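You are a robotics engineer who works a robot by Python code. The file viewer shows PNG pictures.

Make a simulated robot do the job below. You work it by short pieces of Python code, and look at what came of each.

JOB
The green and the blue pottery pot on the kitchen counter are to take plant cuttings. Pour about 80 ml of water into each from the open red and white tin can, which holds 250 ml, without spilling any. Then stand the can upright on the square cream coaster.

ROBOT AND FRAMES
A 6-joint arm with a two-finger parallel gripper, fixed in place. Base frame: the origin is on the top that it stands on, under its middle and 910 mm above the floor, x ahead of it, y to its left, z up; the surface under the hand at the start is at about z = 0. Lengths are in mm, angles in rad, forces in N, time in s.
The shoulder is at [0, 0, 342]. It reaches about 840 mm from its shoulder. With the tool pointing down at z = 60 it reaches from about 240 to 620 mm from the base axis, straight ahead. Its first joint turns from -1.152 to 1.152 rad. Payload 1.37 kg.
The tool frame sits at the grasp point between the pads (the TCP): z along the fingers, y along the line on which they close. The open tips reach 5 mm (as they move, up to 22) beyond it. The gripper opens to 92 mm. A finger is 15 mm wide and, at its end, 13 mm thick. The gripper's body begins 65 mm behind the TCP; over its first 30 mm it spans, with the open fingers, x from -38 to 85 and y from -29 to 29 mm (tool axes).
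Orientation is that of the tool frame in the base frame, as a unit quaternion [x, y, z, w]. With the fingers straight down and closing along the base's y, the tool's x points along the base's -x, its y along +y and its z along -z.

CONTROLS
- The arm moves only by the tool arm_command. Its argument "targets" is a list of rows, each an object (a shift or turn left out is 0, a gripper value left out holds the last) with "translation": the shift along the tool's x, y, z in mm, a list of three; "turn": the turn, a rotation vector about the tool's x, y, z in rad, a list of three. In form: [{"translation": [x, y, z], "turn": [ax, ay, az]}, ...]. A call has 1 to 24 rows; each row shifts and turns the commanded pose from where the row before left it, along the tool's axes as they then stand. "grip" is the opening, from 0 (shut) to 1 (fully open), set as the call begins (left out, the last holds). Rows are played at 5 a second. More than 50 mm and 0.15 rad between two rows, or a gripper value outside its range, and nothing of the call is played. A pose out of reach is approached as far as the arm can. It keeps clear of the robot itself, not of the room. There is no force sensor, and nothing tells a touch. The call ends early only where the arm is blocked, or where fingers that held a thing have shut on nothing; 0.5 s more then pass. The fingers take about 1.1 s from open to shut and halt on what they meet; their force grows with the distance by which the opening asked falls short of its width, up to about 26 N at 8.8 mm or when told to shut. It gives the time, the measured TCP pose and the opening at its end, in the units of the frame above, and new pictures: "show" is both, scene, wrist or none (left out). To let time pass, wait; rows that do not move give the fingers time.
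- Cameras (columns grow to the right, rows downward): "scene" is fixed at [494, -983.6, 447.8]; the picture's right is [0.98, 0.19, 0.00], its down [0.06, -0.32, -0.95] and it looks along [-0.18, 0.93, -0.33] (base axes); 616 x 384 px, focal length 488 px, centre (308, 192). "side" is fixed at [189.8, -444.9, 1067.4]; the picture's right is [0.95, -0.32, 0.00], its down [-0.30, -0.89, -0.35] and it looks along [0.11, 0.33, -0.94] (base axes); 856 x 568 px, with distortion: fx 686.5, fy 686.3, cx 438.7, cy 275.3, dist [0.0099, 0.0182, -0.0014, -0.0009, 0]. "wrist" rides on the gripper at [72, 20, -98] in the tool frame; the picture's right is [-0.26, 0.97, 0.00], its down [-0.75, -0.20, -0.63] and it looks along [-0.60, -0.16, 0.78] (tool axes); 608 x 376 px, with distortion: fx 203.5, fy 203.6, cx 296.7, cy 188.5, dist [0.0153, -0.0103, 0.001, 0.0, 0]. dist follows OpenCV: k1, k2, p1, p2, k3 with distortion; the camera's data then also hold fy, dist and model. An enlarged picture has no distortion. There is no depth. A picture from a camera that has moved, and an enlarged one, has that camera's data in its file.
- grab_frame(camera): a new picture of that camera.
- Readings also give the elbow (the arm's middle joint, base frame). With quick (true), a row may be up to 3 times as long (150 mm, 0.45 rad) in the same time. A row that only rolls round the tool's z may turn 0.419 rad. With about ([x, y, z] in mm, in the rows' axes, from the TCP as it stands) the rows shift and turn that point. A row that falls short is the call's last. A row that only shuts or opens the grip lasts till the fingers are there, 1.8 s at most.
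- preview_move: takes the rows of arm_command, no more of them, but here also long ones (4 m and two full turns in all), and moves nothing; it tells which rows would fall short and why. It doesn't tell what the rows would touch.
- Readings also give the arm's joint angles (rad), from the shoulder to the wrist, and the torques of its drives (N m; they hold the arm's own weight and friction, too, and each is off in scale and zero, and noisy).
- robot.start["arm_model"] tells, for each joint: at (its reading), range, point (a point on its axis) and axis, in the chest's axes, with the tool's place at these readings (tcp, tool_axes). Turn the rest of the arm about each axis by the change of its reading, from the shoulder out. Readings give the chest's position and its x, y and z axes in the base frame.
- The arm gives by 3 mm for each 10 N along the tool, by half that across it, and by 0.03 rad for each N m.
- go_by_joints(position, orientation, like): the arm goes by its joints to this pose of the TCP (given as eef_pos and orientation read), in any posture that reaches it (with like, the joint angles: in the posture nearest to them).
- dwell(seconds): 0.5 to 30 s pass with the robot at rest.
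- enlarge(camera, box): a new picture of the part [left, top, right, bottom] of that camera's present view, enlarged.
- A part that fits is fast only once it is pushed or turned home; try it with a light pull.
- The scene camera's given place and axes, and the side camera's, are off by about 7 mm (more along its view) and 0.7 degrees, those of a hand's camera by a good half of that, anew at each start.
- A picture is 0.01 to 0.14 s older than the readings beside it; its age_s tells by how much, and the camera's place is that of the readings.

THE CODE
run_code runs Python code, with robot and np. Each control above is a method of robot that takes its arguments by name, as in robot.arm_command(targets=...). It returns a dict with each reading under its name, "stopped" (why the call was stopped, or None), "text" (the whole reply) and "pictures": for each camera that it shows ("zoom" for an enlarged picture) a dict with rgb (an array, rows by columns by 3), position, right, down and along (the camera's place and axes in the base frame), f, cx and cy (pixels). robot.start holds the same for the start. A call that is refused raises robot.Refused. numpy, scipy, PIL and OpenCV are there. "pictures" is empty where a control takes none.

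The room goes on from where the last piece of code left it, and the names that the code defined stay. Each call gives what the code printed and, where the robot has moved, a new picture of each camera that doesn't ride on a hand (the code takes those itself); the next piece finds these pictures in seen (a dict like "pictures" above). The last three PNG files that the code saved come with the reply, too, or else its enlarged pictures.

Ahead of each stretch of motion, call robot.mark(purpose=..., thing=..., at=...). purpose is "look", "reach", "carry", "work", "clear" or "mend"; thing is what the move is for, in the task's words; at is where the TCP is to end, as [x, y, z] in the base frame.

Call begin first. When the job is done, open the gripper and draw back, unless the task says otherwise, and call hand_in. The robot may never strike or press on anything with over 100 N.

Request:
begin()

```text
The code runs in /workdir/runs/start0.
t: 0.0
eef_pos: [596.2, -70.4, 306.3]
orientation: [0.001, 1.0, 0.001, 0.001]
opening: 92.1
joint angles: [0.117, 0.998, 0.0, 0.716, 0.0, 1.428, -0.115]
joint torques: [0.29, -10.99, -0.48, -3.07, -0.02, 0.0, 0.04]
elbow: [317.5, -39.0, 510.6]
chest position: [-0.2, -0.4, 342.0]
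chest axes: [[1.0, -0.0004, 0.0], [0.0004, 1.0, 0.0], [0.0, 0.0, 1.0]]
at 0 s; pictures: scene, side
```

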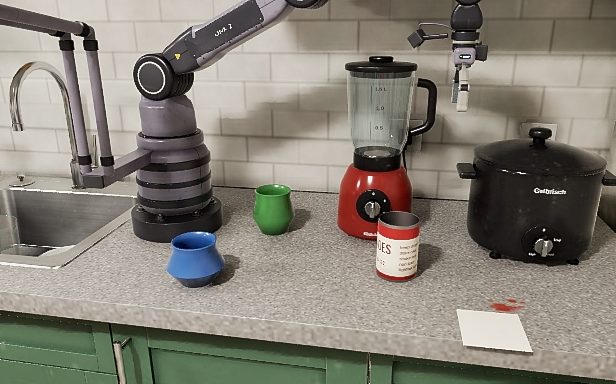

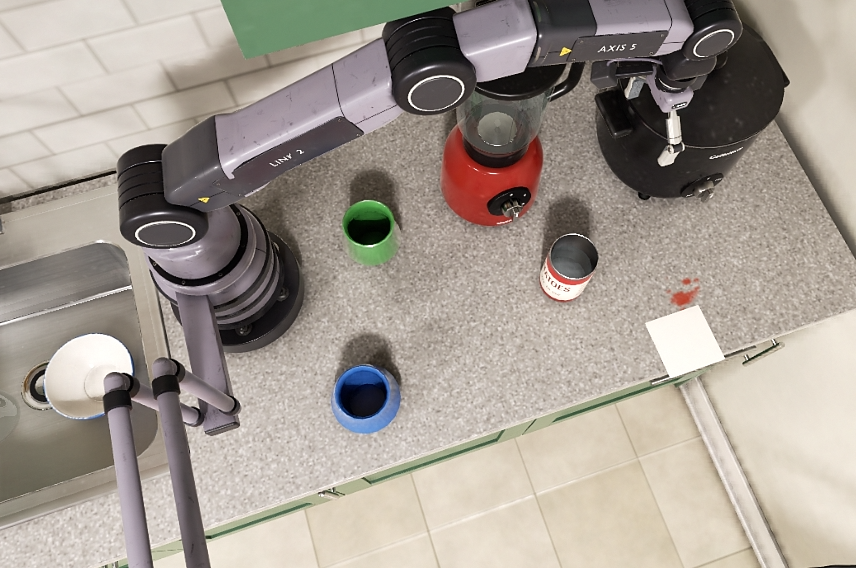

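```python
import json
from PIL import Image
s=robot.start
print(s.keys())
for k,v in s.items():
    if k not in('pictures',): print(k,v)
for c,p in s['pictures'].items():
    print(c,{k:v for k,v in p.items() if k!='rgb'})
w=robot.grab_frame(camera='wrist')
p=w['pictures']['wrist']
print({k:v for k,v in p.items() if k!='rgb'})
Image.fromarray(p['rgb']).save('w0.png')
```

```text
dict_keys(['stopped', 'text', 't', 'eef_pos', 'orientation', 'opening', 'joint angles', 'joint torques', 'elbow', 'chest position', 'chest axes', 'pictures', 'arm_model'])
stopped None
text t: 0.0
eef_pos: [596.2, -70.4, 306.3]
orientation: [0.001, 1.0, 0.001, 0.001]
opening: 92.1
joint angles: [0.117, 0.998, 0.0, 0.716, 0.0, 1.428, -0.115]
joint torques: [0.29, -10.99, -0.48, -3.07, -0.02, 0.0, 0.04]
elbow: [317.5, -39.0, 510.6]
chest position: [-0.2, -0.4, 342.0]
chest axes: [[1.0, -0.0004, 0.0], [0.0004, 1.0, 0.0], [0.0, 0.0, 1.0]]
t 0.0
eef_pos [596.2, -70.4, 306.3]
orientation [0.001, 1.0, 0.001, 0.001]
opening 92.1
joint angles [0.117, 0.998, 0.0, 0.716, 0.0, 1.428, -0.115]
joint torques [0.29, -10.99, -0.48, -3.07, -0.02, 0.0, 0.04]
elbow [317.5, -39.0, 510.6]
chest position [-0.2, -0.4, 342.0]
chest axes [[1.0, -0.0004, 0.0], [0.0004, 1.0, 0.0], [0.0, 0.0, 1.0]]
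arm_model {'at': [0.11676, 0.99763, 0.0, 0.71558, -0.00052, 1.42768, -0.11537], 'range': [[-1.11701, 1.11701], [-1.46608, 2.05949], [0.0, 0.0], [0.03491, 2.56563], [-2.86234, 2.86234], [-2.00713, 2.00713], [-3.00197, 3.00197]], 'point': [[0.0, 0.0, -122.0], [0.0, 0.0, 0.0], [89.7, -10.5, 58.3], [315.5, -37.0, 168.8], [408.4, -47.9, 186.2], [596.6, -70.0, 159.0], [596.7, -70.1, 91.0]], 'axis': [[0.0, 0.0, -1.0], [0.1166, 0.9932, 0.0], [0.0, 0.0, 0.0], [0.1166, 0.9932, 0.0], [0.9831, -0.1154, -0.1419], [0.1165, 0.9932, -0.0005], [0.0007, -0.0006, -1.0]], 'slides': [False, False, False, False, False, False, False], 'tcp': [596.8, -70.2, -35.0], 'tool_axes': [[-1.0, 0.0015, -0.0007], [0.0015, 1.0, -0.0006], [0.0007, -0.0006, -1.0]]}
scene {'position': array([ 494. , -983.6,  447.8]), 'right': array([0.9818, 0.1901, 0.    ]), 'down': array([ 0.0618, -0.3192, -0.9457]), 'along': array([-0.1798,  0.9284, -0.3251]), 'f': 488.5, 'cx': 308.0, 'cy': 192.0, 'age_s': 0.093}
wrist {'position': array([523.5, -49.9, 405.9]), 'right': array([ 0.2629,  0.9648, -0.0013]), 'down': array([ 0.7525, -0.2042,  0.6262]), 'along': array([ 0.6038, -0.1657, -0.7797]), 'f': 203.5, 'cx': 296.7, 'cy': 188.5, 'fy': 203.6, 'dist': array([ 0.0153, -0.0103,  0.001 ,  0.    ,  0.    ]), 'model': 'radial', 'age_s': 0.026}
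side {'position': array([ 189.8, -444.9, 1067.4]), 'right': array([ 0.9472, -0.3207,  0.    ]), 'down': array([-0.3009, -0.8885, -0.3464]), 'along': array([ 0.1111,  0.3281, -0.9381]), 'f': 686.5, 'cx': 438.7, 'cy': 275.3, 'fy': 686.3, 'dist': array([ 0.0099,  0.0182, -0.0014, -0.0009,  0.    ]), 'model': 'radial', 'age_s': 0.131}
{'position': array([523.5, -49.9, 405.9]), 'right': array([ 0.2629,  0.9648, -0.0013]), 'down': array([ 0.7525, -0.2042,  0.6262]), 'along': array([ 0.6038, -0.1657, -0.7797]), 'f': 203.5, 'cx': 296.7, 'cy': 188.5, 'fy': 203.6, 'dist': array([ 0.0153, -0.0103,  0.001 ,  0.    ,  0.    ]), 'model': 'radial', 'age_s': 0.026}
at 0 s; pictures: w0.png
```

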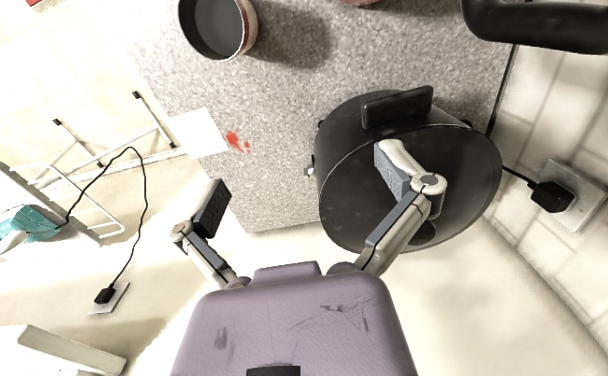

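```python
Z={}
def zoom(name,cam,box):
    r=robot.enlarge(camera=cam,box=box)
    p=r['pictures']['zoom']; Z[name]=p
    Image.fromarray(p['rgb']).save(name+'.png')
    print(name,p['rgb'].shape,{k:v for k,v in p.items() if k!='rgb'})
    return p
zoom('can_sc','scene',[348,200,448,290])
zoom('can_si','side',[520,220,620,310])
zoom('can_w','wrist',[160,0,280,80])
```

```text
can_sc (384, 616, 3) {'position': array([ 494. , -983.6,  447.8]), 'right': array([0.9818, 0.1901, 0.    ]), 'down': array([ 0.0618, -0.3192, -0.9457]), 'along': array([-0.1798,  0.9284, -0.3251]), 'f': 2084.4, 'cx': -76.0, 'cy': -34.1, 'age_s': 0.093}
can_si (569, 856, 3) {'position': array([ 189.8, -444.9, 1067.4]), 'right': array([ 0.9472, -0.3207,  0.    ]), 'down': array([-0.3009, -0.8885, -0.3464]), 'along': array([ 0.1111,  0.3281, -0.9381]), 'f': 4334.2, 'cx': -401.3, 'cy': 348.9, 'age_s': 0.131}
can_w (378, 608, 3) {'position': array([523.5, -49.9, 405.9]), 'right': array([ 0.2629,  0.9648, -0.0013]), 'down': array([ 0.7525, -0.2042,  0.6262]), 'along': array([ 0.6038, -0.1657, -0.7797]), 'f': 954.0, 'cx': 663.2, 'cy': 884.1, 'age_s': 0.026}
at 0 s; pictures: can_sc.png, can_si.png, can_w.png
```

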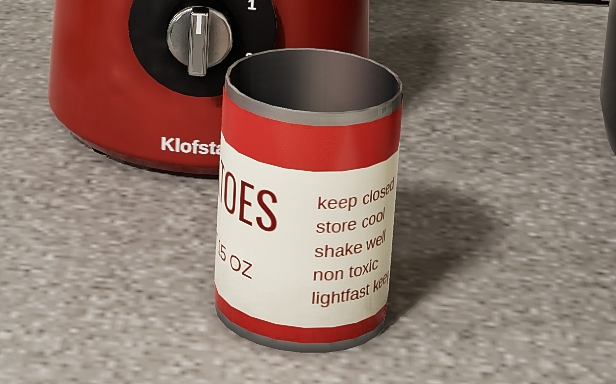

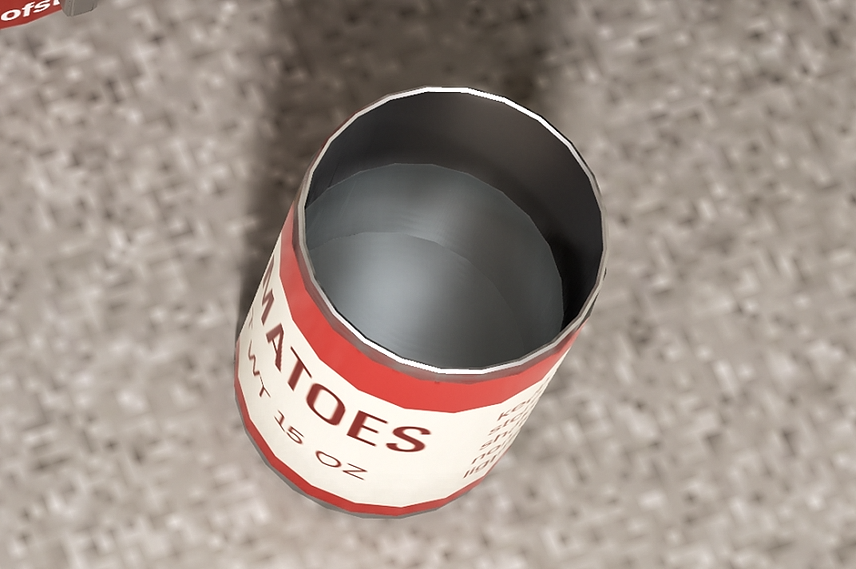

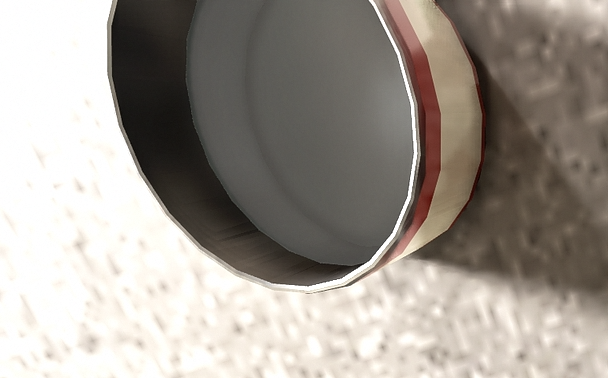

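```python
zoom('g_sc','scene',[233,175,313,245])
zoom('g_si','side',[320,185,420,280])
zoom('b_sc','scene',[155,222,235,297])
```

```text
g_sc (384, 616, 3) {'position': array([ 494. , -983.6,  447.8]), 'right': array([0.9818, 0.1901, 0.    ]), 'down': array([ 0.0618, -0.3192, -0.9457]), 'along': array([-0.1798,  0.9284, -0.3251]), 'f': 2679.9, 'cx': 500.0, 'cy': 93.3, 'age_s': 0.093}
g_si (569, 856, 3) {'position': array([ 189.8, -444.9, 1067.4]), 'right': array([ 0.9472, -0.3207,  0.    ]), 'down': array([-0.3009, -0.8885, -0.3464]), 'along': array([ 0.1111,  0.3281, -0.9381]), 'f': 4112.2, 'cx': 839.2, 'cy': 540.3, 'age_s': 0.131}
b_sc (384, 616, 3) {'position': array([ 494. , -983.6,  447.8]), 'right': array([0.9818, 0.1901, 0.    ]), 'down': array([ 0.0618, -0.3192, -0.9457]), 'along': array([-0.1798,  0.9284, -0.3251]), 'f': 2501.3, 'cx': 886.6, 'cy': -153.6, 'age_s': 0.093}
at 0 s; pictures: g_sc.png, g_si.png, b_sc.png
```

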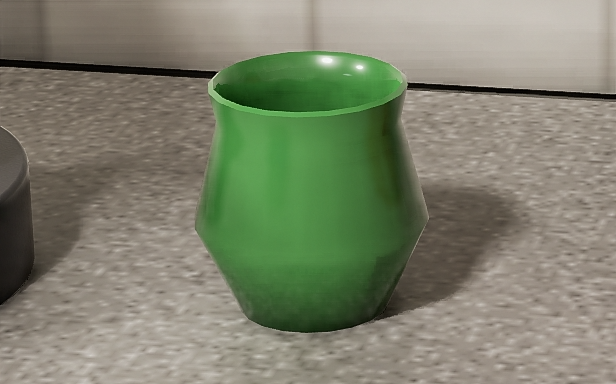

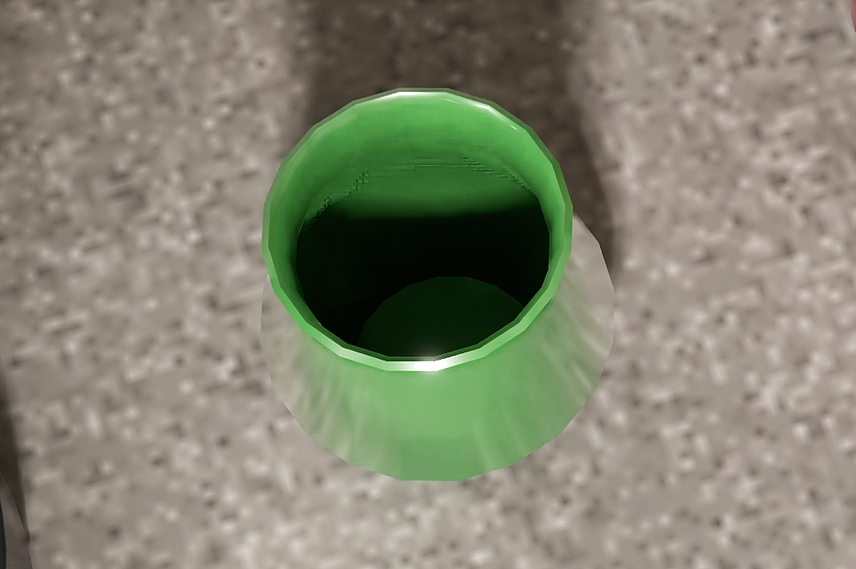

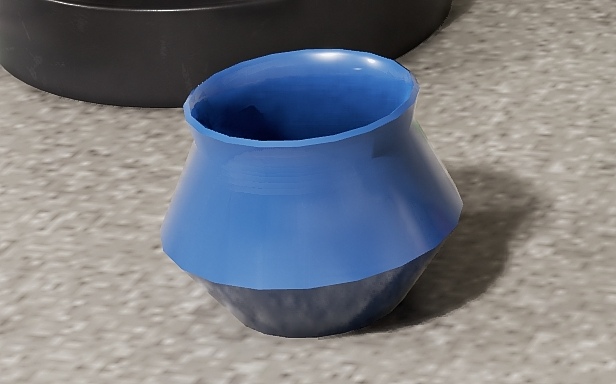

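```python
zoom('b_si','side',[316,350,416,445])
zoom('c_sc','scene',[440,295,550,365])
zoom('c_si','side',[630,290,740,390])
```

```text
b_si (569, 856, 3) {'position': array([ 189.8, -444.9, 1067.4]), 'right': array([ 0.9472, -0.3207,  0.    ]), 'down': array([-0.3009, -0.8885, -0.3464]), 'along': array([ 0.1111,  0.3281, -0.9381]), 'f': 4105.0, 'cx': 862.2, 'cy': -446.9, 'age_s': 0.131}
c_sc (384, 616, 3) {'position': array([ 494. , -983.6,  447.8]), 'right': array([0.9818, 0.1901, 0.    ]), 'down': array([ 0.0618, -0.3192, -0.9457]), 'along': array([-0.1798,  0.9284, -0.3251]), 'f': 2679.9, 'cx': -717.8, 'cy': -565.0, 'age_s': 0.093}
c_si (569, 856, 3) {'position': array([ 189.8, -444.9, 1067.4]), 'right': array([ 0.9472, -0.3207,  0.    ]), 'down': array([-0.3009, -0.8885, -0.3464]), 'along': array([ 0.1111,  0.3281, -0.9381]), 'f': 3902.2, 'cx': -970.9, 'cy': -83.9, 'age_s': 0.131}
at 0 s; pictures: b_si.png, c_sc.png, c_si.png
```

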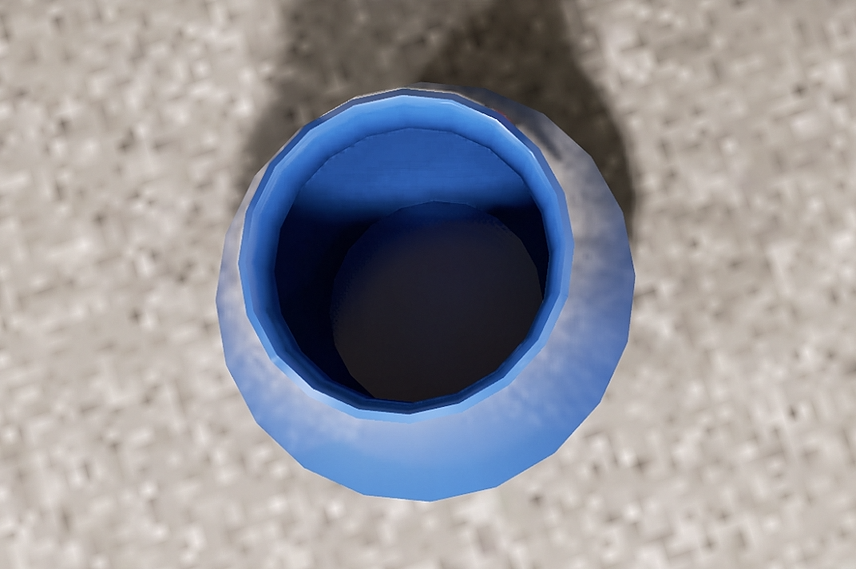

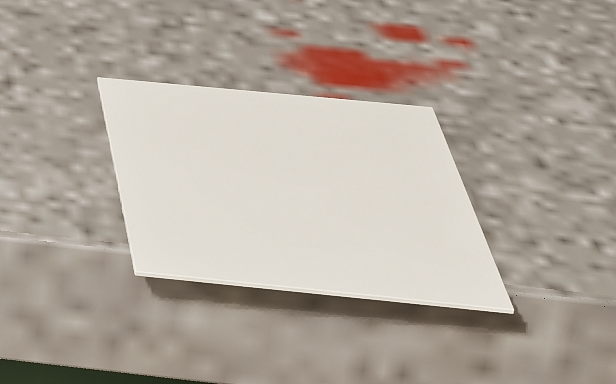

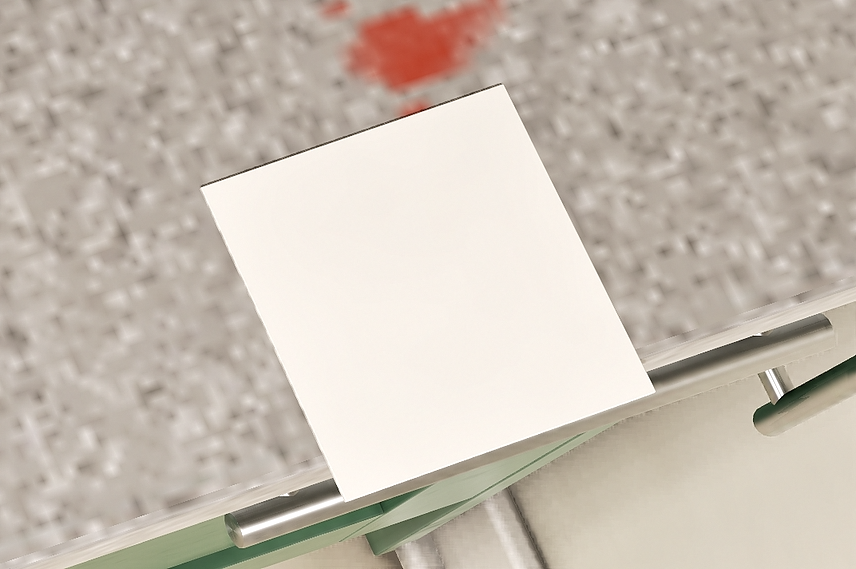

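```python
import cv2
from scipy.optimize import least_squares
from scipy.spatial.transform import Rotation as Rot
def ray(p,u,v):
    fx=p['f']; fy=p.get('fy',fx)
    if 'dist' in p:
        K=np.array([[fx,0,p['cx']],[0,fy,p['cy']],[0,0,1]])
        x,y=cv2.undistortPoints(np.array([[[u,v]]],float),K,np.array(p['dist'],float))[0,0]
    else: x=(u-p['cx'])/fx; y=(v-p['cy'])/fy
    d=p['along']+x*p['right']+y*p['down']
    return np.array(p['position'],float),d/np.linalg.norm(d)
def proj(p,X):
    X=np.atleast_2d(X)-p['position']
    x=X@p['right']/(X@p['along']); y=X@p['down']/(X@p['along'])
    fx=p['f']; fy=p.get('fy',fx)
    if 'dist' in p:
        k1,k2,p1,p2,k3=p['dist']; r2=x*x+y*y; g=1+k1*r2+k2*r2*r2+k3*r2**3
        x,y=x*g+2*p1*x*y+p2*(r2+2*x*x),y*g+p1*(r2+2*y*y)+2*p2*x*y
    return np.c_[fx*x+p['cx'],fy*y+p['cy']]
def onz(p,u,v,z=0):
    o,d=ray(p,u,v); return o+d*(z-o[2])/d[2]
def tri(*obs):
    A=np.zeros((3,3));b=np.zeros(3);R=[]
    for p,u,v in obs:
        o,d=ray(p,u,v); M=np.eye(3)-np.outer(d,d); A+=M;b+=M@o;R.append((o,M))
    X=np.linalg.solve(A,b)
    return X,[np.linalg.norm(M@(X-o)) for o,M in R]
def circ(P):
    A=np.c_[2*P[:,0],2*P[:,1],np.ones(len(P))]; s=np.linalg.lstsq(A,(P[:,:2]**2).sum(1),rcond=None)[0]
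    r=np.sqrt(s[2]+s[0]**2+s[1]**2); return s[:2],r,np.std(np.linalg.norm(P[:,:2]-s[:2],axis=1))
np.set_printoptions(precision=3,suppress=True,linewidth=150)
csc=[(97,77),(433,107),(514,310),(135,273)]; csi=[(201,187),(503,85),(655,391),(344,502)]
for a,b in zip(csc,csi): print(tri((Z['c_sc'],*a),(Z['c_si'],*b)),onz(Z['c_sc'],*a,2),onz(Z['c_si'],*b,2))
rims={'can':{'can_sc':[(224,79),(231,64),(256,53),(292,48),(332,50),(369,59),(395,74),(404,91),(392,102),(365,110),(325,112),(285,109),(250,100),(230,89)],
 'can_si':[(298,220),(309,172),(331,135),(359,110),(390,95),(429,87),(470,88),(510,100),(545,119),(576,148),(598,188),(607,225),(606,268),(585,319),(556,343),(521,363),(480,372),(442,374),(400,364),(362,343),(332,312),(305,268)],
 'can_w':[(108,20),(108,75),(119,130),(145,190),(195,250),(247,282),(308,293),(346,286),(378,263),(405,218),(419,160),(416,100),(400,45)]},
'g':{'g_sc':[(208,88),(218,72),(245,59),(280,53),(315,51),(355,54),(388,63),(405,76),(407,88),(398,101),(372,112),(335,117),(298,118),(257,115),(225,106)],
 'g_si':[(262,245),(264,204),(281,163),(313,126),(353,101),(399,88),(446,89),(491,103),(530,129),(558,165),(572,208),(571,253),(555,295),(523,332),(481,358),(436,371),(387,370),(340,356),(300,328),(274,290)]},
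'b':{'b_sc':[(184,108),(191,91),(212,74),(245,60),(285,51),(330,49),(370,53),(401,64),(418,81),(417,99),(399,118),(365,133),(320,144),(273,148),(230,145),(198,133)],
 'b_si':[(238,264),(245,213),(268,165),(307,124),(354,98),(404,88),(457,93),(502,115),(541,148),(565,192),(574,243),(567,295),(544,344),(508,384),(461,412),(410,422),(358,417),(310,396),(272,360),(246,313)]}}
for n,o in rims.items():
    for z in (70,80,90,100,110,120):
        print(n,z,[(k,)+tuple(np.round(np.hstack(circ(np.array([onz(Z[k],u,v,z) for u,v in pts]))),1).tolist()) for k,pts in o.items()])
```

```text
(array([ 601.353, -257.752,    8.044]), [np.float64(0.9102878745730848), np.float64(0.9102878745731848)]) [ 601.894 -248.432    2.   ] [ 604.679 -256.539    2.   ]
(array([ 695.273, -257.869,    9.287]), [np.float64(0.5402542676770281), np.float64(0.5402542676769773)]) [ 698.013 -246.209    2.   ] [ 699.357 -256.532    2.   ]
(array([ 696.385, -351.632,    8.435]), [np.float64(0.2049956247844463), np.float64(0.20499562478445083)]) [ 699.12  -342.508    2.   ] [ 699.692 -351.055    2.   ]
(array([ 602.076, -352.136,    6.94 ]), [np.float64(0.16721142169540876), np.float64(0.1672114216954164)]) [ 603.116 -345.166    2.   ] [ 604.176 -351.682    2.   ]
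can 70 [('can_sc', 500.7, -34.0, 42.0, 0.8), ('can_si', 518.7, -133.9, 38.5, 0.3), ('can_w', 494.6, -155.4, 41.6, 0.3)]
can 80 [('can_sc', 500.5, -59.2, 40.9, 0.8), ('can_si', 515.4, -137.0, 38.1, 0.3), ('can_w', 495.5, -152.3, 40.4, 0.3)]
can 90 [('can_sc', 500.3, -84.3, 39.8, 0.8), ('can_si', 512.1, -140.1, 37.7, 0.3), ('can_w', 496.3, -149.1, 39.1, 0.3)]
can 100 [('can_sc', 500.2, -109.4, 38.7, 0.8), ('can_si', 508.8, -143.3, 37.3, 0.3), ('can_w', 497.2, -146.0, 37.9, 0.3)]
can 110 [('can_sc', 500.0, -134.6, 37.6, 0.7), ('can_si', 505.5, -146.4, 36.9, 0.3), ('can_w', 498.1, -142.9, 36.7, 0.3)]
can 120 [('can_sc', 499.8, -159.7, 36.5, 0.7), ('can_si', 502.2, -149.5, 36.6, 0.3), ('can_w', 498.9, -139.7, 35.4, 0.3)]
g 70 [('g_sc', 200.3, 91.9, 45.3, 1.2), ('g_si', 230.0, 23.8, 41.6, 0.2)]
g 80 [('g_sc', 208.0, 63.5, 44.1, 1.1), ('g_si', 229.6, 19.1, 41.2, 0.2)]
g 90 [('g_sc', 215.8, 35.0, 42.9, 1.1), ('g_si', 229.2, 14.4, 40.8, 0.2)]
g 100 [('g_sc', 223.6, 6.5, 41.7, 1.1), ('g_si', 228.8, 9.7, 40.3, 0.2)]
g 110 [('g_sc', 231.4, -21.9, 40.5, 1.0), ('g_si', 228.4, 5.0, 39.9, 0.2)]
g 120 [('g_sc', 239.1, -50.4, 39.3, 1.0), ('g_si', 228.0, 0.3, 39.5, 0.2)]
b 70 [('b_sc', 130.9, -216.3, 42.2, 0.6), ('b_si', 144.4, -232.5, 40.9, 0.1)]
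b 80 [('b_sc', 140.5, -236.6, 41.1, 0.6), ('b_si', 144.9, -234.6, 40.5, 0.1)]
b 90 [('b_sc', 150.1, -256.9, 39.9, 0.6), ('b_si', 145.3, -236.8, 40.1, 0.1)]
b 100 [('b_sc', 159.8, -277.2, 38.8, 0.5), ('b_si', 145.8, -238.9, 39.7, 0.1)]
b 110 [('b_sc', 169.4, -297.6, 37.7, 0.5), ('b_si', 146.2, -241.0, 39.3, 0.1)]
b 120 [('b_sc', 179.0, -317.9, 36.6, 0.5), ('b_si', 146.7, -243.2, 38.9, 0.1)]
at 0 s; pictures: none, as the robot has not moved
```

```python
zoom('c_w','wrist',[150,90,270,170])
zoom('base_sc','scene',[115,165,235,250])
zoom('base_si','side',[140,210,320,365])
```

```text
c_w (378, 608, 3) {'position': array([523.5, -49.9, 405.9]), 'right': array([ 0.263,  0.965, -0.001]), 'down': array([ 0.752, -0.204,  0.626]), 'along': array([ 0.604, -0.166, -0.78 ]), 'f': 962.9, 'cx': 712.3, 'cy': 465.1, 'age_s': 0.026}
base_sc (384, 616, 3) {'position': array([ 494. , -983.6,  447.8]), 'right': array([0.982, 0.19 , 0.   ]), 'down': array([ 0.062, -0.319, -0.946]), 'along': array([-0.18 ,  0.928, -0.325]), 'f': 2207.0, 'cx': 908.8, 'cy': 122.0, 'age_s': 0.093}
base_si (569, 856, 3) {'position': array([ 189.8, -444.9, 1067.4]), 'right': array([ 0.947, -0.321,  0.   ]), 'down': array([-0.301, -0.888, -0.346]), 'along': array([ 0.111,  0.328, -0.938]), 'f': 2518.5, 'cx': 1191.3, 'cy': 239.3, 'age_s': 0.131}
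at 0 s; pictures: c_w.png, base_sc.png, base_si.png
```

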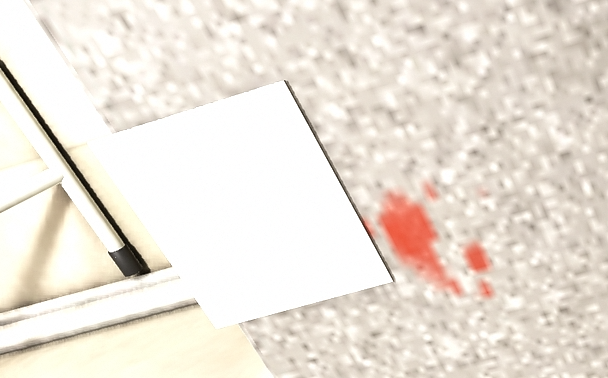

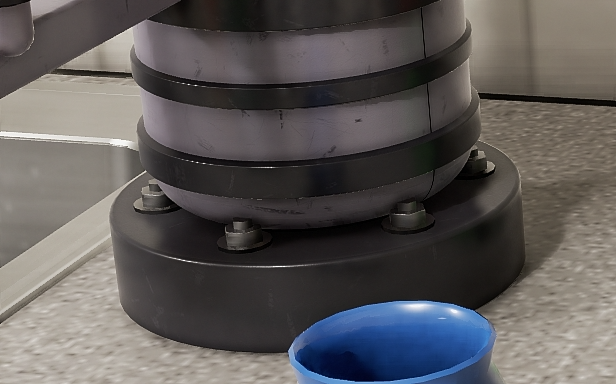

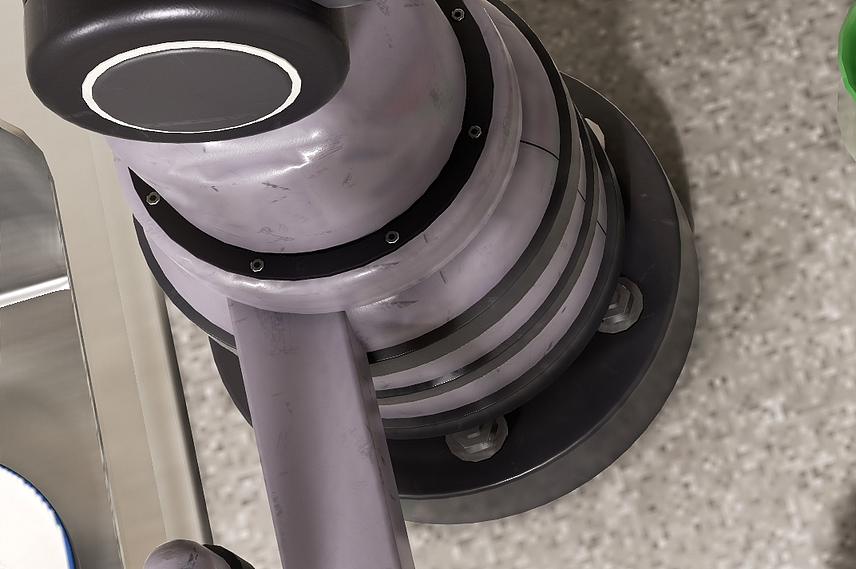

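```python
zoom('gr_sc','scene',[395,15,515,120])
zoom('gr_si','side',[580,40,730,180])
zoom('bl_sc','scene',[320,45,470,250])
```

```text
gr_sc (384, 616, 3) {'position': array([ 494. , -983.6,  447.8]), 'right': array([0.982, 0.19 , 0.   ]), 'down': array([ 0.062, -0.319, -0.946]), 'along': array([-0.18 ,  0.928, -0.325]), 'f': 1786.6, 'cx': -229.6, 'cy': 647.3, 'age_s': 0.093}
gr_si (569, 856, 3) {'position': array([ 189.8, -444.9, 1067.4]), 'right': array([ 0.947, -0.321,  0.   ]), 'down': array([-0.301, -0.888, -0.346]), 'along': array([ 0.111,  0.328, -0.938]), 'f': 2794.9, 'cx': -451.1, 'cy': 954.8, 'age_s': 0.131}
bl_sc (384, 616, 3) {'position': array([ 494. , -983.6,  447.8]), 'right': array([0.982, 0.19 , 0.   ]), 'down': array([ 0.062, -0.319, -0.946]), 'along': array([-0.18 ,  0.928, -0.325]), 'f': 915.1, 'cx': 145.0, 'cy': 275.4, 'age_s': 0.093}
at 0 s; pictures: gr_sc.png, gr_si.png, bl_sc.png
```

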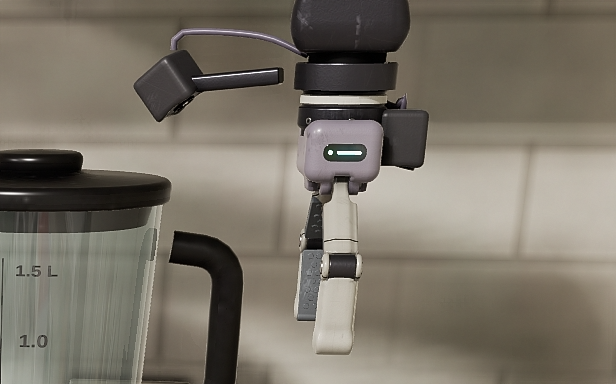

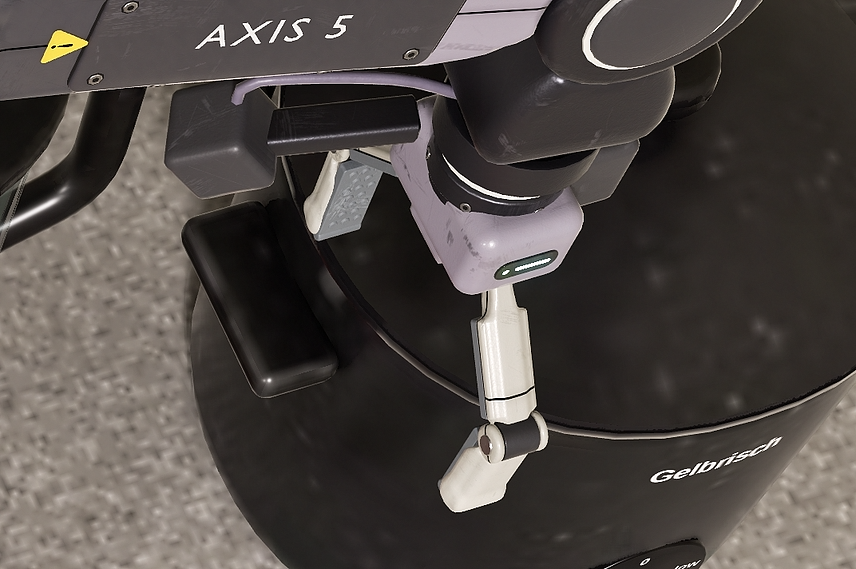

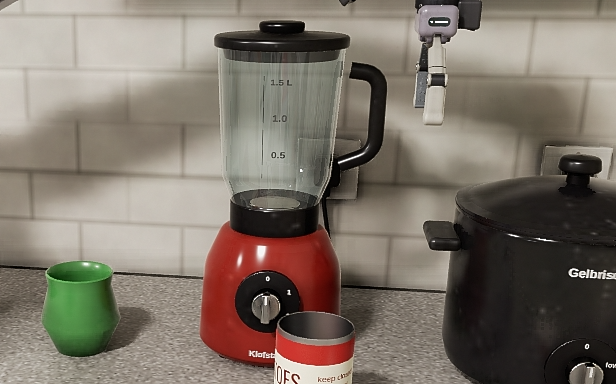

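```python
P0=robot.start['pictures']
def camof(k): return 'scene' if k.endswith('_sc') else 'side' if k.endswith('_si') else 'wrist'
def corr(p,d):
    # d: translation (cam axes) + rotation (cam axes)
    M=np.c_[p['right'],p['down'],p['along']]
    U,_,Vt=np.linalg.svd(M); M=U@Vt
    q=dict(p); M2=M@Rot.from_rotvec(d[3:]).as_matrix()
    q['position']=np.array(p['position'])+M@d[:3]; q['right'],q['down'],q['along']=M2.T
    return q
Z['full_sc']=P0['scene'];Z['full_si']=P0['side'];Z['full_w']=P0['wrist']
bots={'can':{'can_sc':[(216,316),(228,332),(252,345),(290,352),(331,352),(362,344),(383,333)],
             'can_si':[(236,402),(246,436),(268,468),(298,492),(335,510),(376,517),(415,515),(450,503)]},
      'g':{'g_sc':[(250,320),(270,329),(305,333),(342,329),(370,321)]},
      'b':{'b_sc':[(246,326),(274,336),(315,337),(353,331),(384,318)]}}
basepts={'base_sc':[(122,307),(140,327),(175,343),(220,350),(270,352),(490,303),(515,281)],
         'base_si':[(420,523),(470,523),(520,513),(570,493),(620,456),(660,410),(688,355),(698,300)]}
cw=[(285,81),(393,283),(221,329),None]
tcp0=np.array(robot.start['eef_pos'])
names=['can','g','b']
def unpack(x):
    D={'scene':x[0:6],'side':x[6:12],'wrist':x[12:18]}
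    O={n:x[18+5*i:23+5*i] for i,n in enumerate(names)}
    return D,O,x[33],x[34:39]
def cres(p,pts,c,z,r):
    th=np.linspace(0,2*np.pi,721); C=proj(p,np.c_[c[0]+r*np.cos(th),c[1]+r*np.sin(th),np.full_like(th,z)])
    out=[]
    for q in pts:
        q=np.array(q,float); i=np.argmin(((C[:-1]-q)**2).sum(1)); t=C[i+1]-C[i-1 if i else -2]; t/=np.linalg.norm(t)
        out.append(t[0]*(q-C[i])[1]-t[1]*(q-C[i])[0])
    return np.array(out)
def corners(co):
    cx,cy,z,a,ang=co; R2=np.array([[np.cos(ang),-np.sin(ang)],[np.sin(ang),np.cos(ang)]])
    return np.array([np.r_[np.array([cx,cy])+R2@np.array(s)*a/2,z] for s in[(-1,1),(1,1),(1,-1),(-1,-1)]])
def res(x,show=False):
    D,O,rb,co=unpack(x); R=[]
    C=lambda k:corr(Z[k],D[camof(k)])
    for c,s in(('scene',1),('side',1),('wrist',.55)):
        R+=[D[c][:3]/(np.array([4,4,7])*s),D[c][3:]/(0.007*s)]
    for n in names:
        cx,cy,z,r,r0=O[n]
        for k,pts in rims[n].items(): R.append(cres(C(k),pts,(cx,cy),z,r)/2)
        for k,pts in bots[n].items(): R.append(cres(C(k),pts,(cx,cy),0,r0)/2)
    R.append([(O['can'][3]-O['can'][4])/0.3])
    for k,pts in basepts.items(): R.append(cres(C(k),pts,(0,0),0,rb)/2.5)
    K=corners(co)
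    for i in range(4):
        R.append((proj(C('c_sc'),K[i])[0]-csc[i])/1.5);R.append((proj(C('c_si'),K[i])[0]-csi[i])/1.5)
        if cw[i]: R.append((proj(C('c_w'),K[i])[0]-cw[i])/1.5)
    R.append([(co[2]-2.5)/1.5])
    # finger tips (inner pad edge centre of the far finger)
    R.append((proj(C('gr_sc'),tcp0+[0,46,-5])[0]-(309,321))/4)
    R.append((proj(C('gr_si'),tcp0+[0,46,-5])[0]-(339,235))/5)
    R.append((proj(C('gr_sc'),tcp0+[0,-52,-5])[0]-(333,355))/4)
    if show:
        for r in R: print(np.round(r,1))
    return np.concatenate([np.ravel(r) for r in R])
x0=np.r_[np.zeros(18),500,-144,110,37,37,228,10,100,40,28,143,-234,80,40,28,100,650,-303,2,95,0]
sol=least_squares(res,x0,x_scale=np.r_[np.tile([1,1,1,.001,.001,.001],3),np.ones(20),.01],diff_step=None)
D,O,rb,co=unpack(sol.x); print(D,O,rb,co); res(sol.x,True)
print(np.sqrt(np.diag(np.linalg.inv(sol.jac.T@sol.jac)))[18:])
```

```text
{'scene': array([ 1.485, -0.391,  4.92 , -0.004,  0.002,  0.006]), 'side': array([-0.494, -2.207,  4.865, -0.004, -0.001, -0.006]), 'wrist': array([-0.927,  3.759,  2.675, -0.003, -0.004, -0.001])} {'can': array([ 502.698, -146.337,  110.284,   36.719,   36.697]), 'g': array([226.773,   9.272,  95.079,  40.315,  31.613]), 'b': array([ 144.51 , -235.935,   78.103,   40.394,   30.531])} 101.79027384728835 [ 649.879 -302.446    2.454   94.507    0.01 ]
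[ 0.4 -0.1  0.7]
[-0.6  0.3  0.8]
[-0.1 -0.6  0.7]
[-0.6 -0.1 -0.9]
[-0.4  1.7  0.7]
[-0.8 -1.  -0.2]
[ 1.1  0.3 -0.   0.   0.1 -0.1 -0.4  1.2  0.3 -0.4 -1.1 -0.6  0.2  1. ]
[-0.2 -0.9 -0.5 -0.1 -0.1 -0.2  0.1 -0.   0.4  0.6 -0.2 -0.4  0.1  1.1 -0.8 -0.6 -1.   0.3  0.8  0.7 -0.3  0.5]
[-0.5 -0.6  0.   0.8  0.8  0.  -0.6  0.3 -0.2 -1.1 -0.3  0.4  0.8]
[ 0.6  1.1  1.  -0.2 -0.5 -0.6  1.4]
[-0.3  0.4  0.2 -0.6 -0.6 -0.9 -0.2  0.3]
[-0.3  0.5  1.2  0.9  0.8  0.7  0.3 -0.4  0.1  1.6  1.6  0.5 -0.   0.1  0. ]
[-0.4  0.2  0.2  0.2  0.3  0.3 -0.2 -0.7 -0.7 -0.5 -0.3  0.2  0.5  0.1 -0.1  0.  -0.4 -0.2 -0.  -0.4]
[-0.2  0.4  0.2 -0.3 -0.1]
[-0.8 -0.   0.6  0.8  0.8  0.2  0.1 -0.3 -0.3  0.2  0.6  0.  -0.1  0.1  0.7  0.4]
[ 0.1  0.1 -0.1 -0.2 -0.2 -0.2  0.2 -0.5  0.6  0.4 -0.1 -0.4 -0.4 -0.1  0.4 -0.1 -0.1  0.1 -0.2  0.2]
[-0.1 -0.1 -0.5  0.1  0.4]
[0.1]
[-0.2  0.1  0.4 -0.2 -0.6  0.3 -0. ]
[ 0.2 -0.  -0.1  0.3 -0.1 -0.1  0.2 -0.3]
[ 0. -0.]
[-0.4  0.3]
[0.1 0.7]
[-0.3  0.2]
[-0.2 -0.7]
[ 1.1 -0.9]
[-0.2  0.7]
[-0.   0.4]
[-1.5  0.1]
[-0.  -0.5]
[ 1.  -0.6]
[-0.]
[1.2 0.3]
[-0.3  0.3]
[0.3 0.1]
[0.766 1.115 0.494 0.108 0.24  0.572 1.081 0.606 0.138 1.164 0.817 1.025 0.649 0.123 0.948 1.042 1.056 1.398 0.624 0.272 0.003]
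at 0 s; pictures: none, as the robot has not moved
```

```python
zoom('cab_si','side',[130,0,500,200])
zoom('st_sc','scene',[0,0,260,220])
zoom('st_si','side',[60,280,330,568])
```

```text
cab_si (569, 856, 3) {'position': array([ 189.8, -444.9, 1067.4]), 'right': array([ 0.947, -0.321,  0.   ]), 'down': array([-0.301, -0.888, -0.346]), 'along': array([ 0.111,  0.328, -0.938]), 'f': 1594.2, 'cx': 713.5, 'cy': 681.0, 'age_s': 0.131}
st_sc (384, 616, 3) {'position': array([ 494. , -983.6,  447.8]), 'right': array([0.982, 0.19 , 0.   ]), 'down': array([ 0.062, -0.319, -0.946]), 'along': array([-0.18 ,  0.928, -0.325]), 'f': 852.7, 'cx': 537.6, 'cy': 335.1, 'age_s': 0.093}
st_si (569, 856, 3) {'position': array([ 189.8, -444.9, 1067.4]), 'right': array([ 0.947, -0.321,  0.   ]), 'down': array([-0.301, -0.888, -0.346]), 'along': array([ 0.111,  0.328, -0.938]), 'f': 1356.6, 'cx': 872.6, 'cy': -9.4, 'age_s': 0.131}
at 0 s; pictures: cab_si.png, st_sc.png, st_si.png
```

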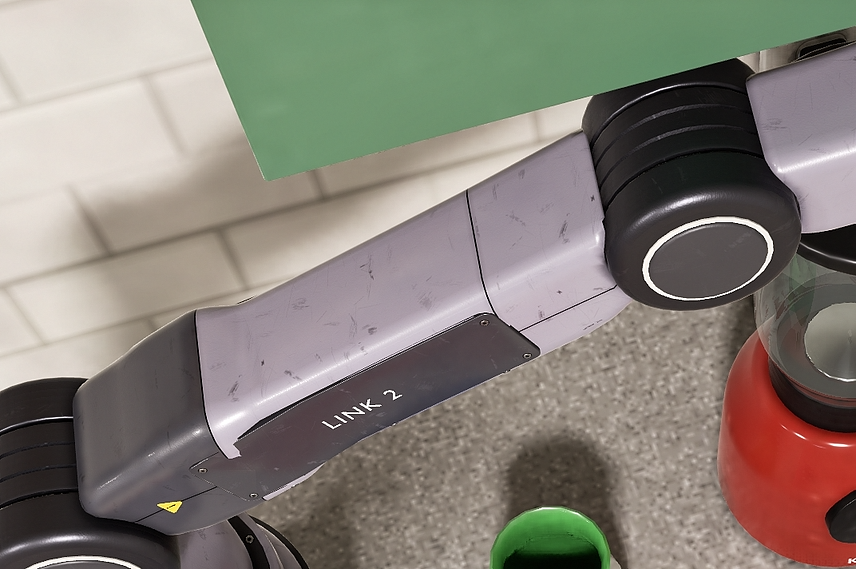

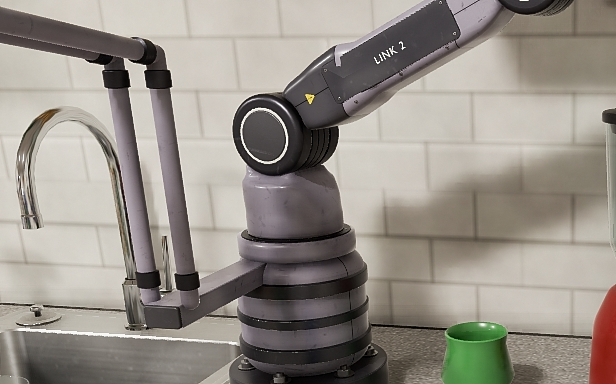

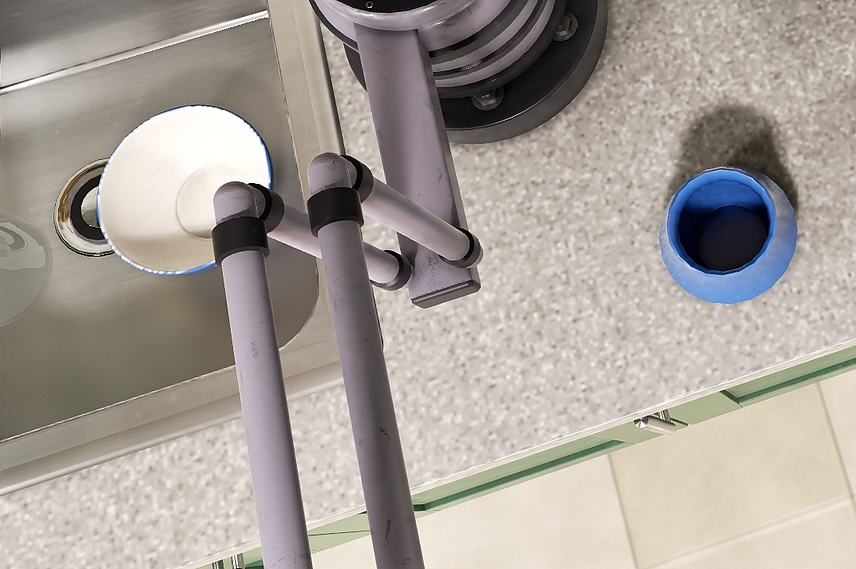

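```python
zoom('bl_si','side',[410,40,640,240])
zoom('wall_sc','scene',[130,0,450,200])
```

```text
bl_si (569, 856, 3) {'position': array([ 189.8, -444.9, 1067.4]), 'right': array([ 0.947, -0.321,  0.   ]), 'down': array([-0.301, -0.888, -0.346]), 'along': array([ 0.111,  0.328, -0.938]), 'f': 1956.7, 'cx': 182.0, 'cy': 668.7, 'age_s': 0.131}
wall_sc (384, 616, 3) {'position': array([ 494. , -983.6,  447.8]), 'right': array([0.982, 0.19 , 0.   ]), 'down': array([ 0.062, -0.319, -0.946]), 'along': array([-0.18 ,  0.928, -0.325]), 'f': 938.0, 'cx': 342.6, 'cy': 368.6, 'age_s': 0.093}
at 0 s; pictures: bl_si.png, wall_sc.png
```

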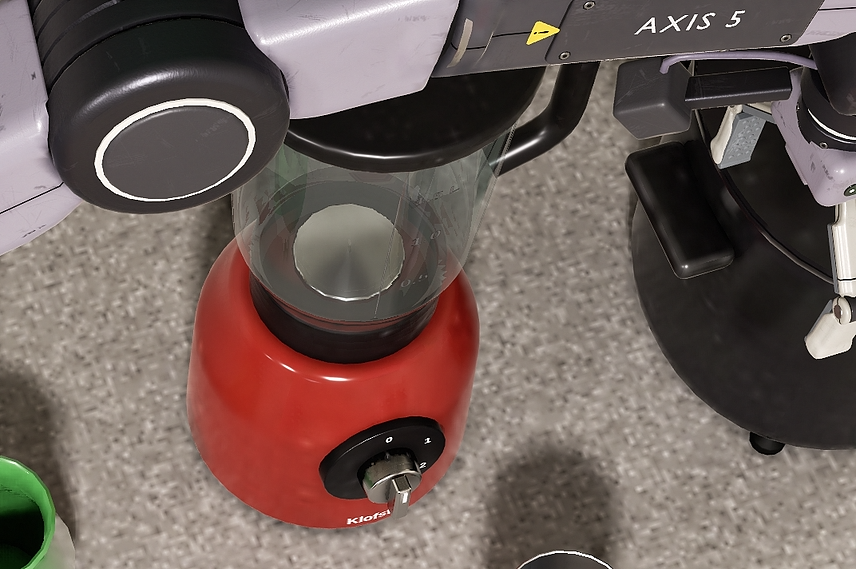

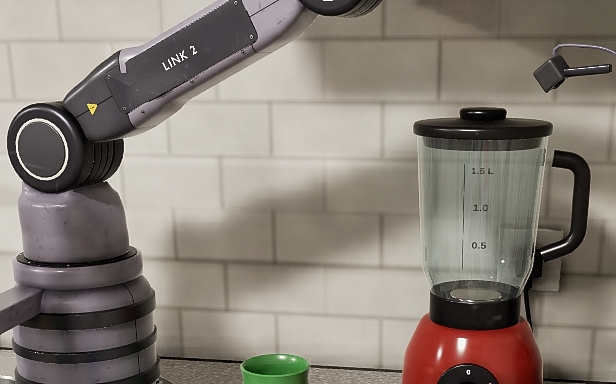

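```python
C=lambda k:corr(Z[k],D[camof(k)])
print('blender jar bottom',tri((C('bl_si'),349,252),(C('wall_sc'),475,294)))
print('blender knob',tri((C('bl_si'),400,495),(C('can_sc'),198,42)))
for z in (0,10,20): print('bl base',z,circ(np.array([onz(C('bl_si'),u,v,z) for u,v in [(190,430),(215,472),(260,508),(310,526),(360,528),(420,505),(460,460)]])))
for z in (340,350,360,370): print('bl lid',z,onz(C('wall_sc'),413,128,z),onz(C('wall_sc'),553,128,z),circ(np.array([onz(C('bl_si'),u,v,z) for u,v in [(290,143),(330,163),(380,172),(430,168),(480,148),(520,115),(545,72)]])))
print('post1 bottom',tri((C('st_si'),468,248),(C('st_sc'),187,281)),'top',tri((C('st_si'),330,175),(C('st_sc'),156,52)))
print('post2 bottom',tri((C('st_si'),395,270),(C('st_sc'),148,280)))
print('bar end',tri((C('st_si'),478,282),(C('st_sc'),180,308)))
print('wall',onz(C('full_sc'),230,188),onz(C('full_sc'),440,200),onz(C('full_si'),60,190))
print('edge',onz(C('c_si'),650,355),onz(C('c_si'),320,458),onz(C('c_sc'),120,245),onz(C('c_sc'),530,293))
print('cooker handle',tri((C('full_si'),612,113),(C('full_sc'),464,170)),'knob',tri((C('full_si'),706,192),(C('full_sc'),544,247)))
for z in (550,600,650,700,750): print('cab',z,onz(C('cab_si'),265,180,z),onz(C('cab_si'),850,27,z))
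# cabinet shadow corner on the wall
def ony(p,u,v,y):
    o,d=ray(p,u,v); return o+d*(y-o[1])/d[1]
print('shadow',ony(C('wall_sc'),320,95,225),ony(C('wall_sc'),430,30,225),ony(C('wall_sc'),200,235,225))
wl={'can_si':[(310,203),(338,180),(365,167),(399,163),(436,165),(470,175),(502,193),(531,220),(551,250),(562,288),(563,322)],
    'can_w':[(192,12),(186,60),(189,110),(208,165),(240,212),(283,247),(330,264),(362,264)]}
cx,cy=O['can'][:2]
for k,pts in wl.items():
    for r in (35,35.5,36):
        s=least_squares(lambda z:cres(C(k),pts,(cx,cy),z[0],r),[65.]); print(k,r,s.x,np.round(s.fun,1),250e3/np.pi/r/r)
```

```text
blender jar bottom (array([449.063,  57.932, 177.119]), [np.float64(0.360947025097949), np.float64(0.36094702509788235)])
blender knob (array([449.357, -44.082,  84.75 ]), [np.float64(0.8122835164485643), np.float64(0.812283516448542)])
bl base 0 (array([456.448,  66.274]), np.float64(88.58348355403493), np.float64(0.7679046060259288))
bl base 10 (array([453.948,  61.503]), np.float64(87.75061935323916), np.float64(0.760684747082438))
bl base 20 (array([451.448,  56.731]), np.float64(86.91775515244483), np.float64(0.7534648881389158))
bl lid 340 [350.178 271.684 340.   ] [528.84  295.187 340.   ] (array([455.685,  68.026]), np.float64(73.23520332674876), np.float64(0.36877381936095666))
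bl lid 350 [363.725 154.361 350.   ] [525.622 175.658 350.   ] (array([452.021,  60.989]), np.float64(72.2231089926309), np.float64(0.3636774466298675))
bl lid 360 [377.272  37.038 360.   ] [522.405  56.13  360.   ] (array([448.357,  53.951]), np.float64(71.21101465828517), np.float64(0.35858107389989485))
bl lid 370 [390.819 -80.285 370.   ] [519.187 -63.399 370.   ] (array([444.693,  46.914]), np.float64(70.19892032416026), np.float64(0.35348470116888375))
post1 bottom (array([  -4.536, -232.084,  217.77 ]), [np.float64(1.7505408789432997), np.float64(1.7505408789433254)]) top (array([  -6.234, -231.034,  436.004]), [np.float64(0.9868052163616345), np.float64(0.9868052163615432)])
post2 bottom (array([ -50.115, -230.452,  216.157]), [np.float64(1.1029557898185451), np.float64(1.1029557898185396)])
bar end (array([  -7.353, -248.448,  194.195]), [np.float64(0.28926095407980806), np.float64(0.28926095407987135)])
wall [ 28.318 275.181   0.   ] [609.383 276.746   0.   ] [-253.116  277.852    0.   ]
edge [ 702.16  -339.153    0.   ] [ 602.471 -336.776    0.   ] [ 601.018 -335.183    0.   ] [ 704.693 -337.108    0.   ]
cooker handle (array([632.159,  41.802, 153.624]), [np.float64(1.5125295969765111), np.float64(1.5125295969766106)]) knob (array([769.793, -91.074,  50.725]), [np.float64(0.616268852456053), np.float64(0.6162688524561184)])
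cab 550 [150.359 -13.044 550.   ] [390.858 -14.391 550.   ]
cab 600 [154.27  -54.724 600.   ] [371.356 -55.94  600.   ]
cab 650 [158.182 -96.404 650.   ] [351.855 -97.489 650.   ]
cab 700 [ 162.093 -138.085  700.   ] [ 332.353 -139.038  700.   ]
cab 750 [ 166.004 -179.765  750.   ] [ 312.851 -180.587  750.   ]
shadow [237.012 225.    383.124] [373.892 225.    459.305] [ 68.106 225.    199.611]
can_si 35 [66.805] [ 0.9  1.6  2.4 -0.3 -0.7 -1.  -1.2 -0.9  0.2  0.3  1.6] 64.9612012619981
can_si 35.5 [65.439] [-0.3  1.   2.2 -0.1 -0.3 -0.5 -0.7 -0.7  0.2 -0.3  0.4] 63.144194839077706
can_si 36 [64.076] [-1.4  0.4  2.   0.   0.1 -0.  -0.2 -0.4  0.1 -0.9 -0.7] 61.40237002002136
can_w 35 [67.484] [ 1.6 -0.9  0.5  0.5 -0.2 -1.4 -1.6 -0.8] 64.9612012619981
can_w 35.5 [65.939] [ 1.6 -0.6  0.9  0.8 -0.2 -1.8 -2.7 -2.4] 63.144194839077706
can_w 36 [64.387] [ 1.7 -0.3  1.3  1.1 -0.1 -2.2 -3.7 -4. ] 61.40237002002136
at 0 s; pictures: none, as the robot has not moved
```

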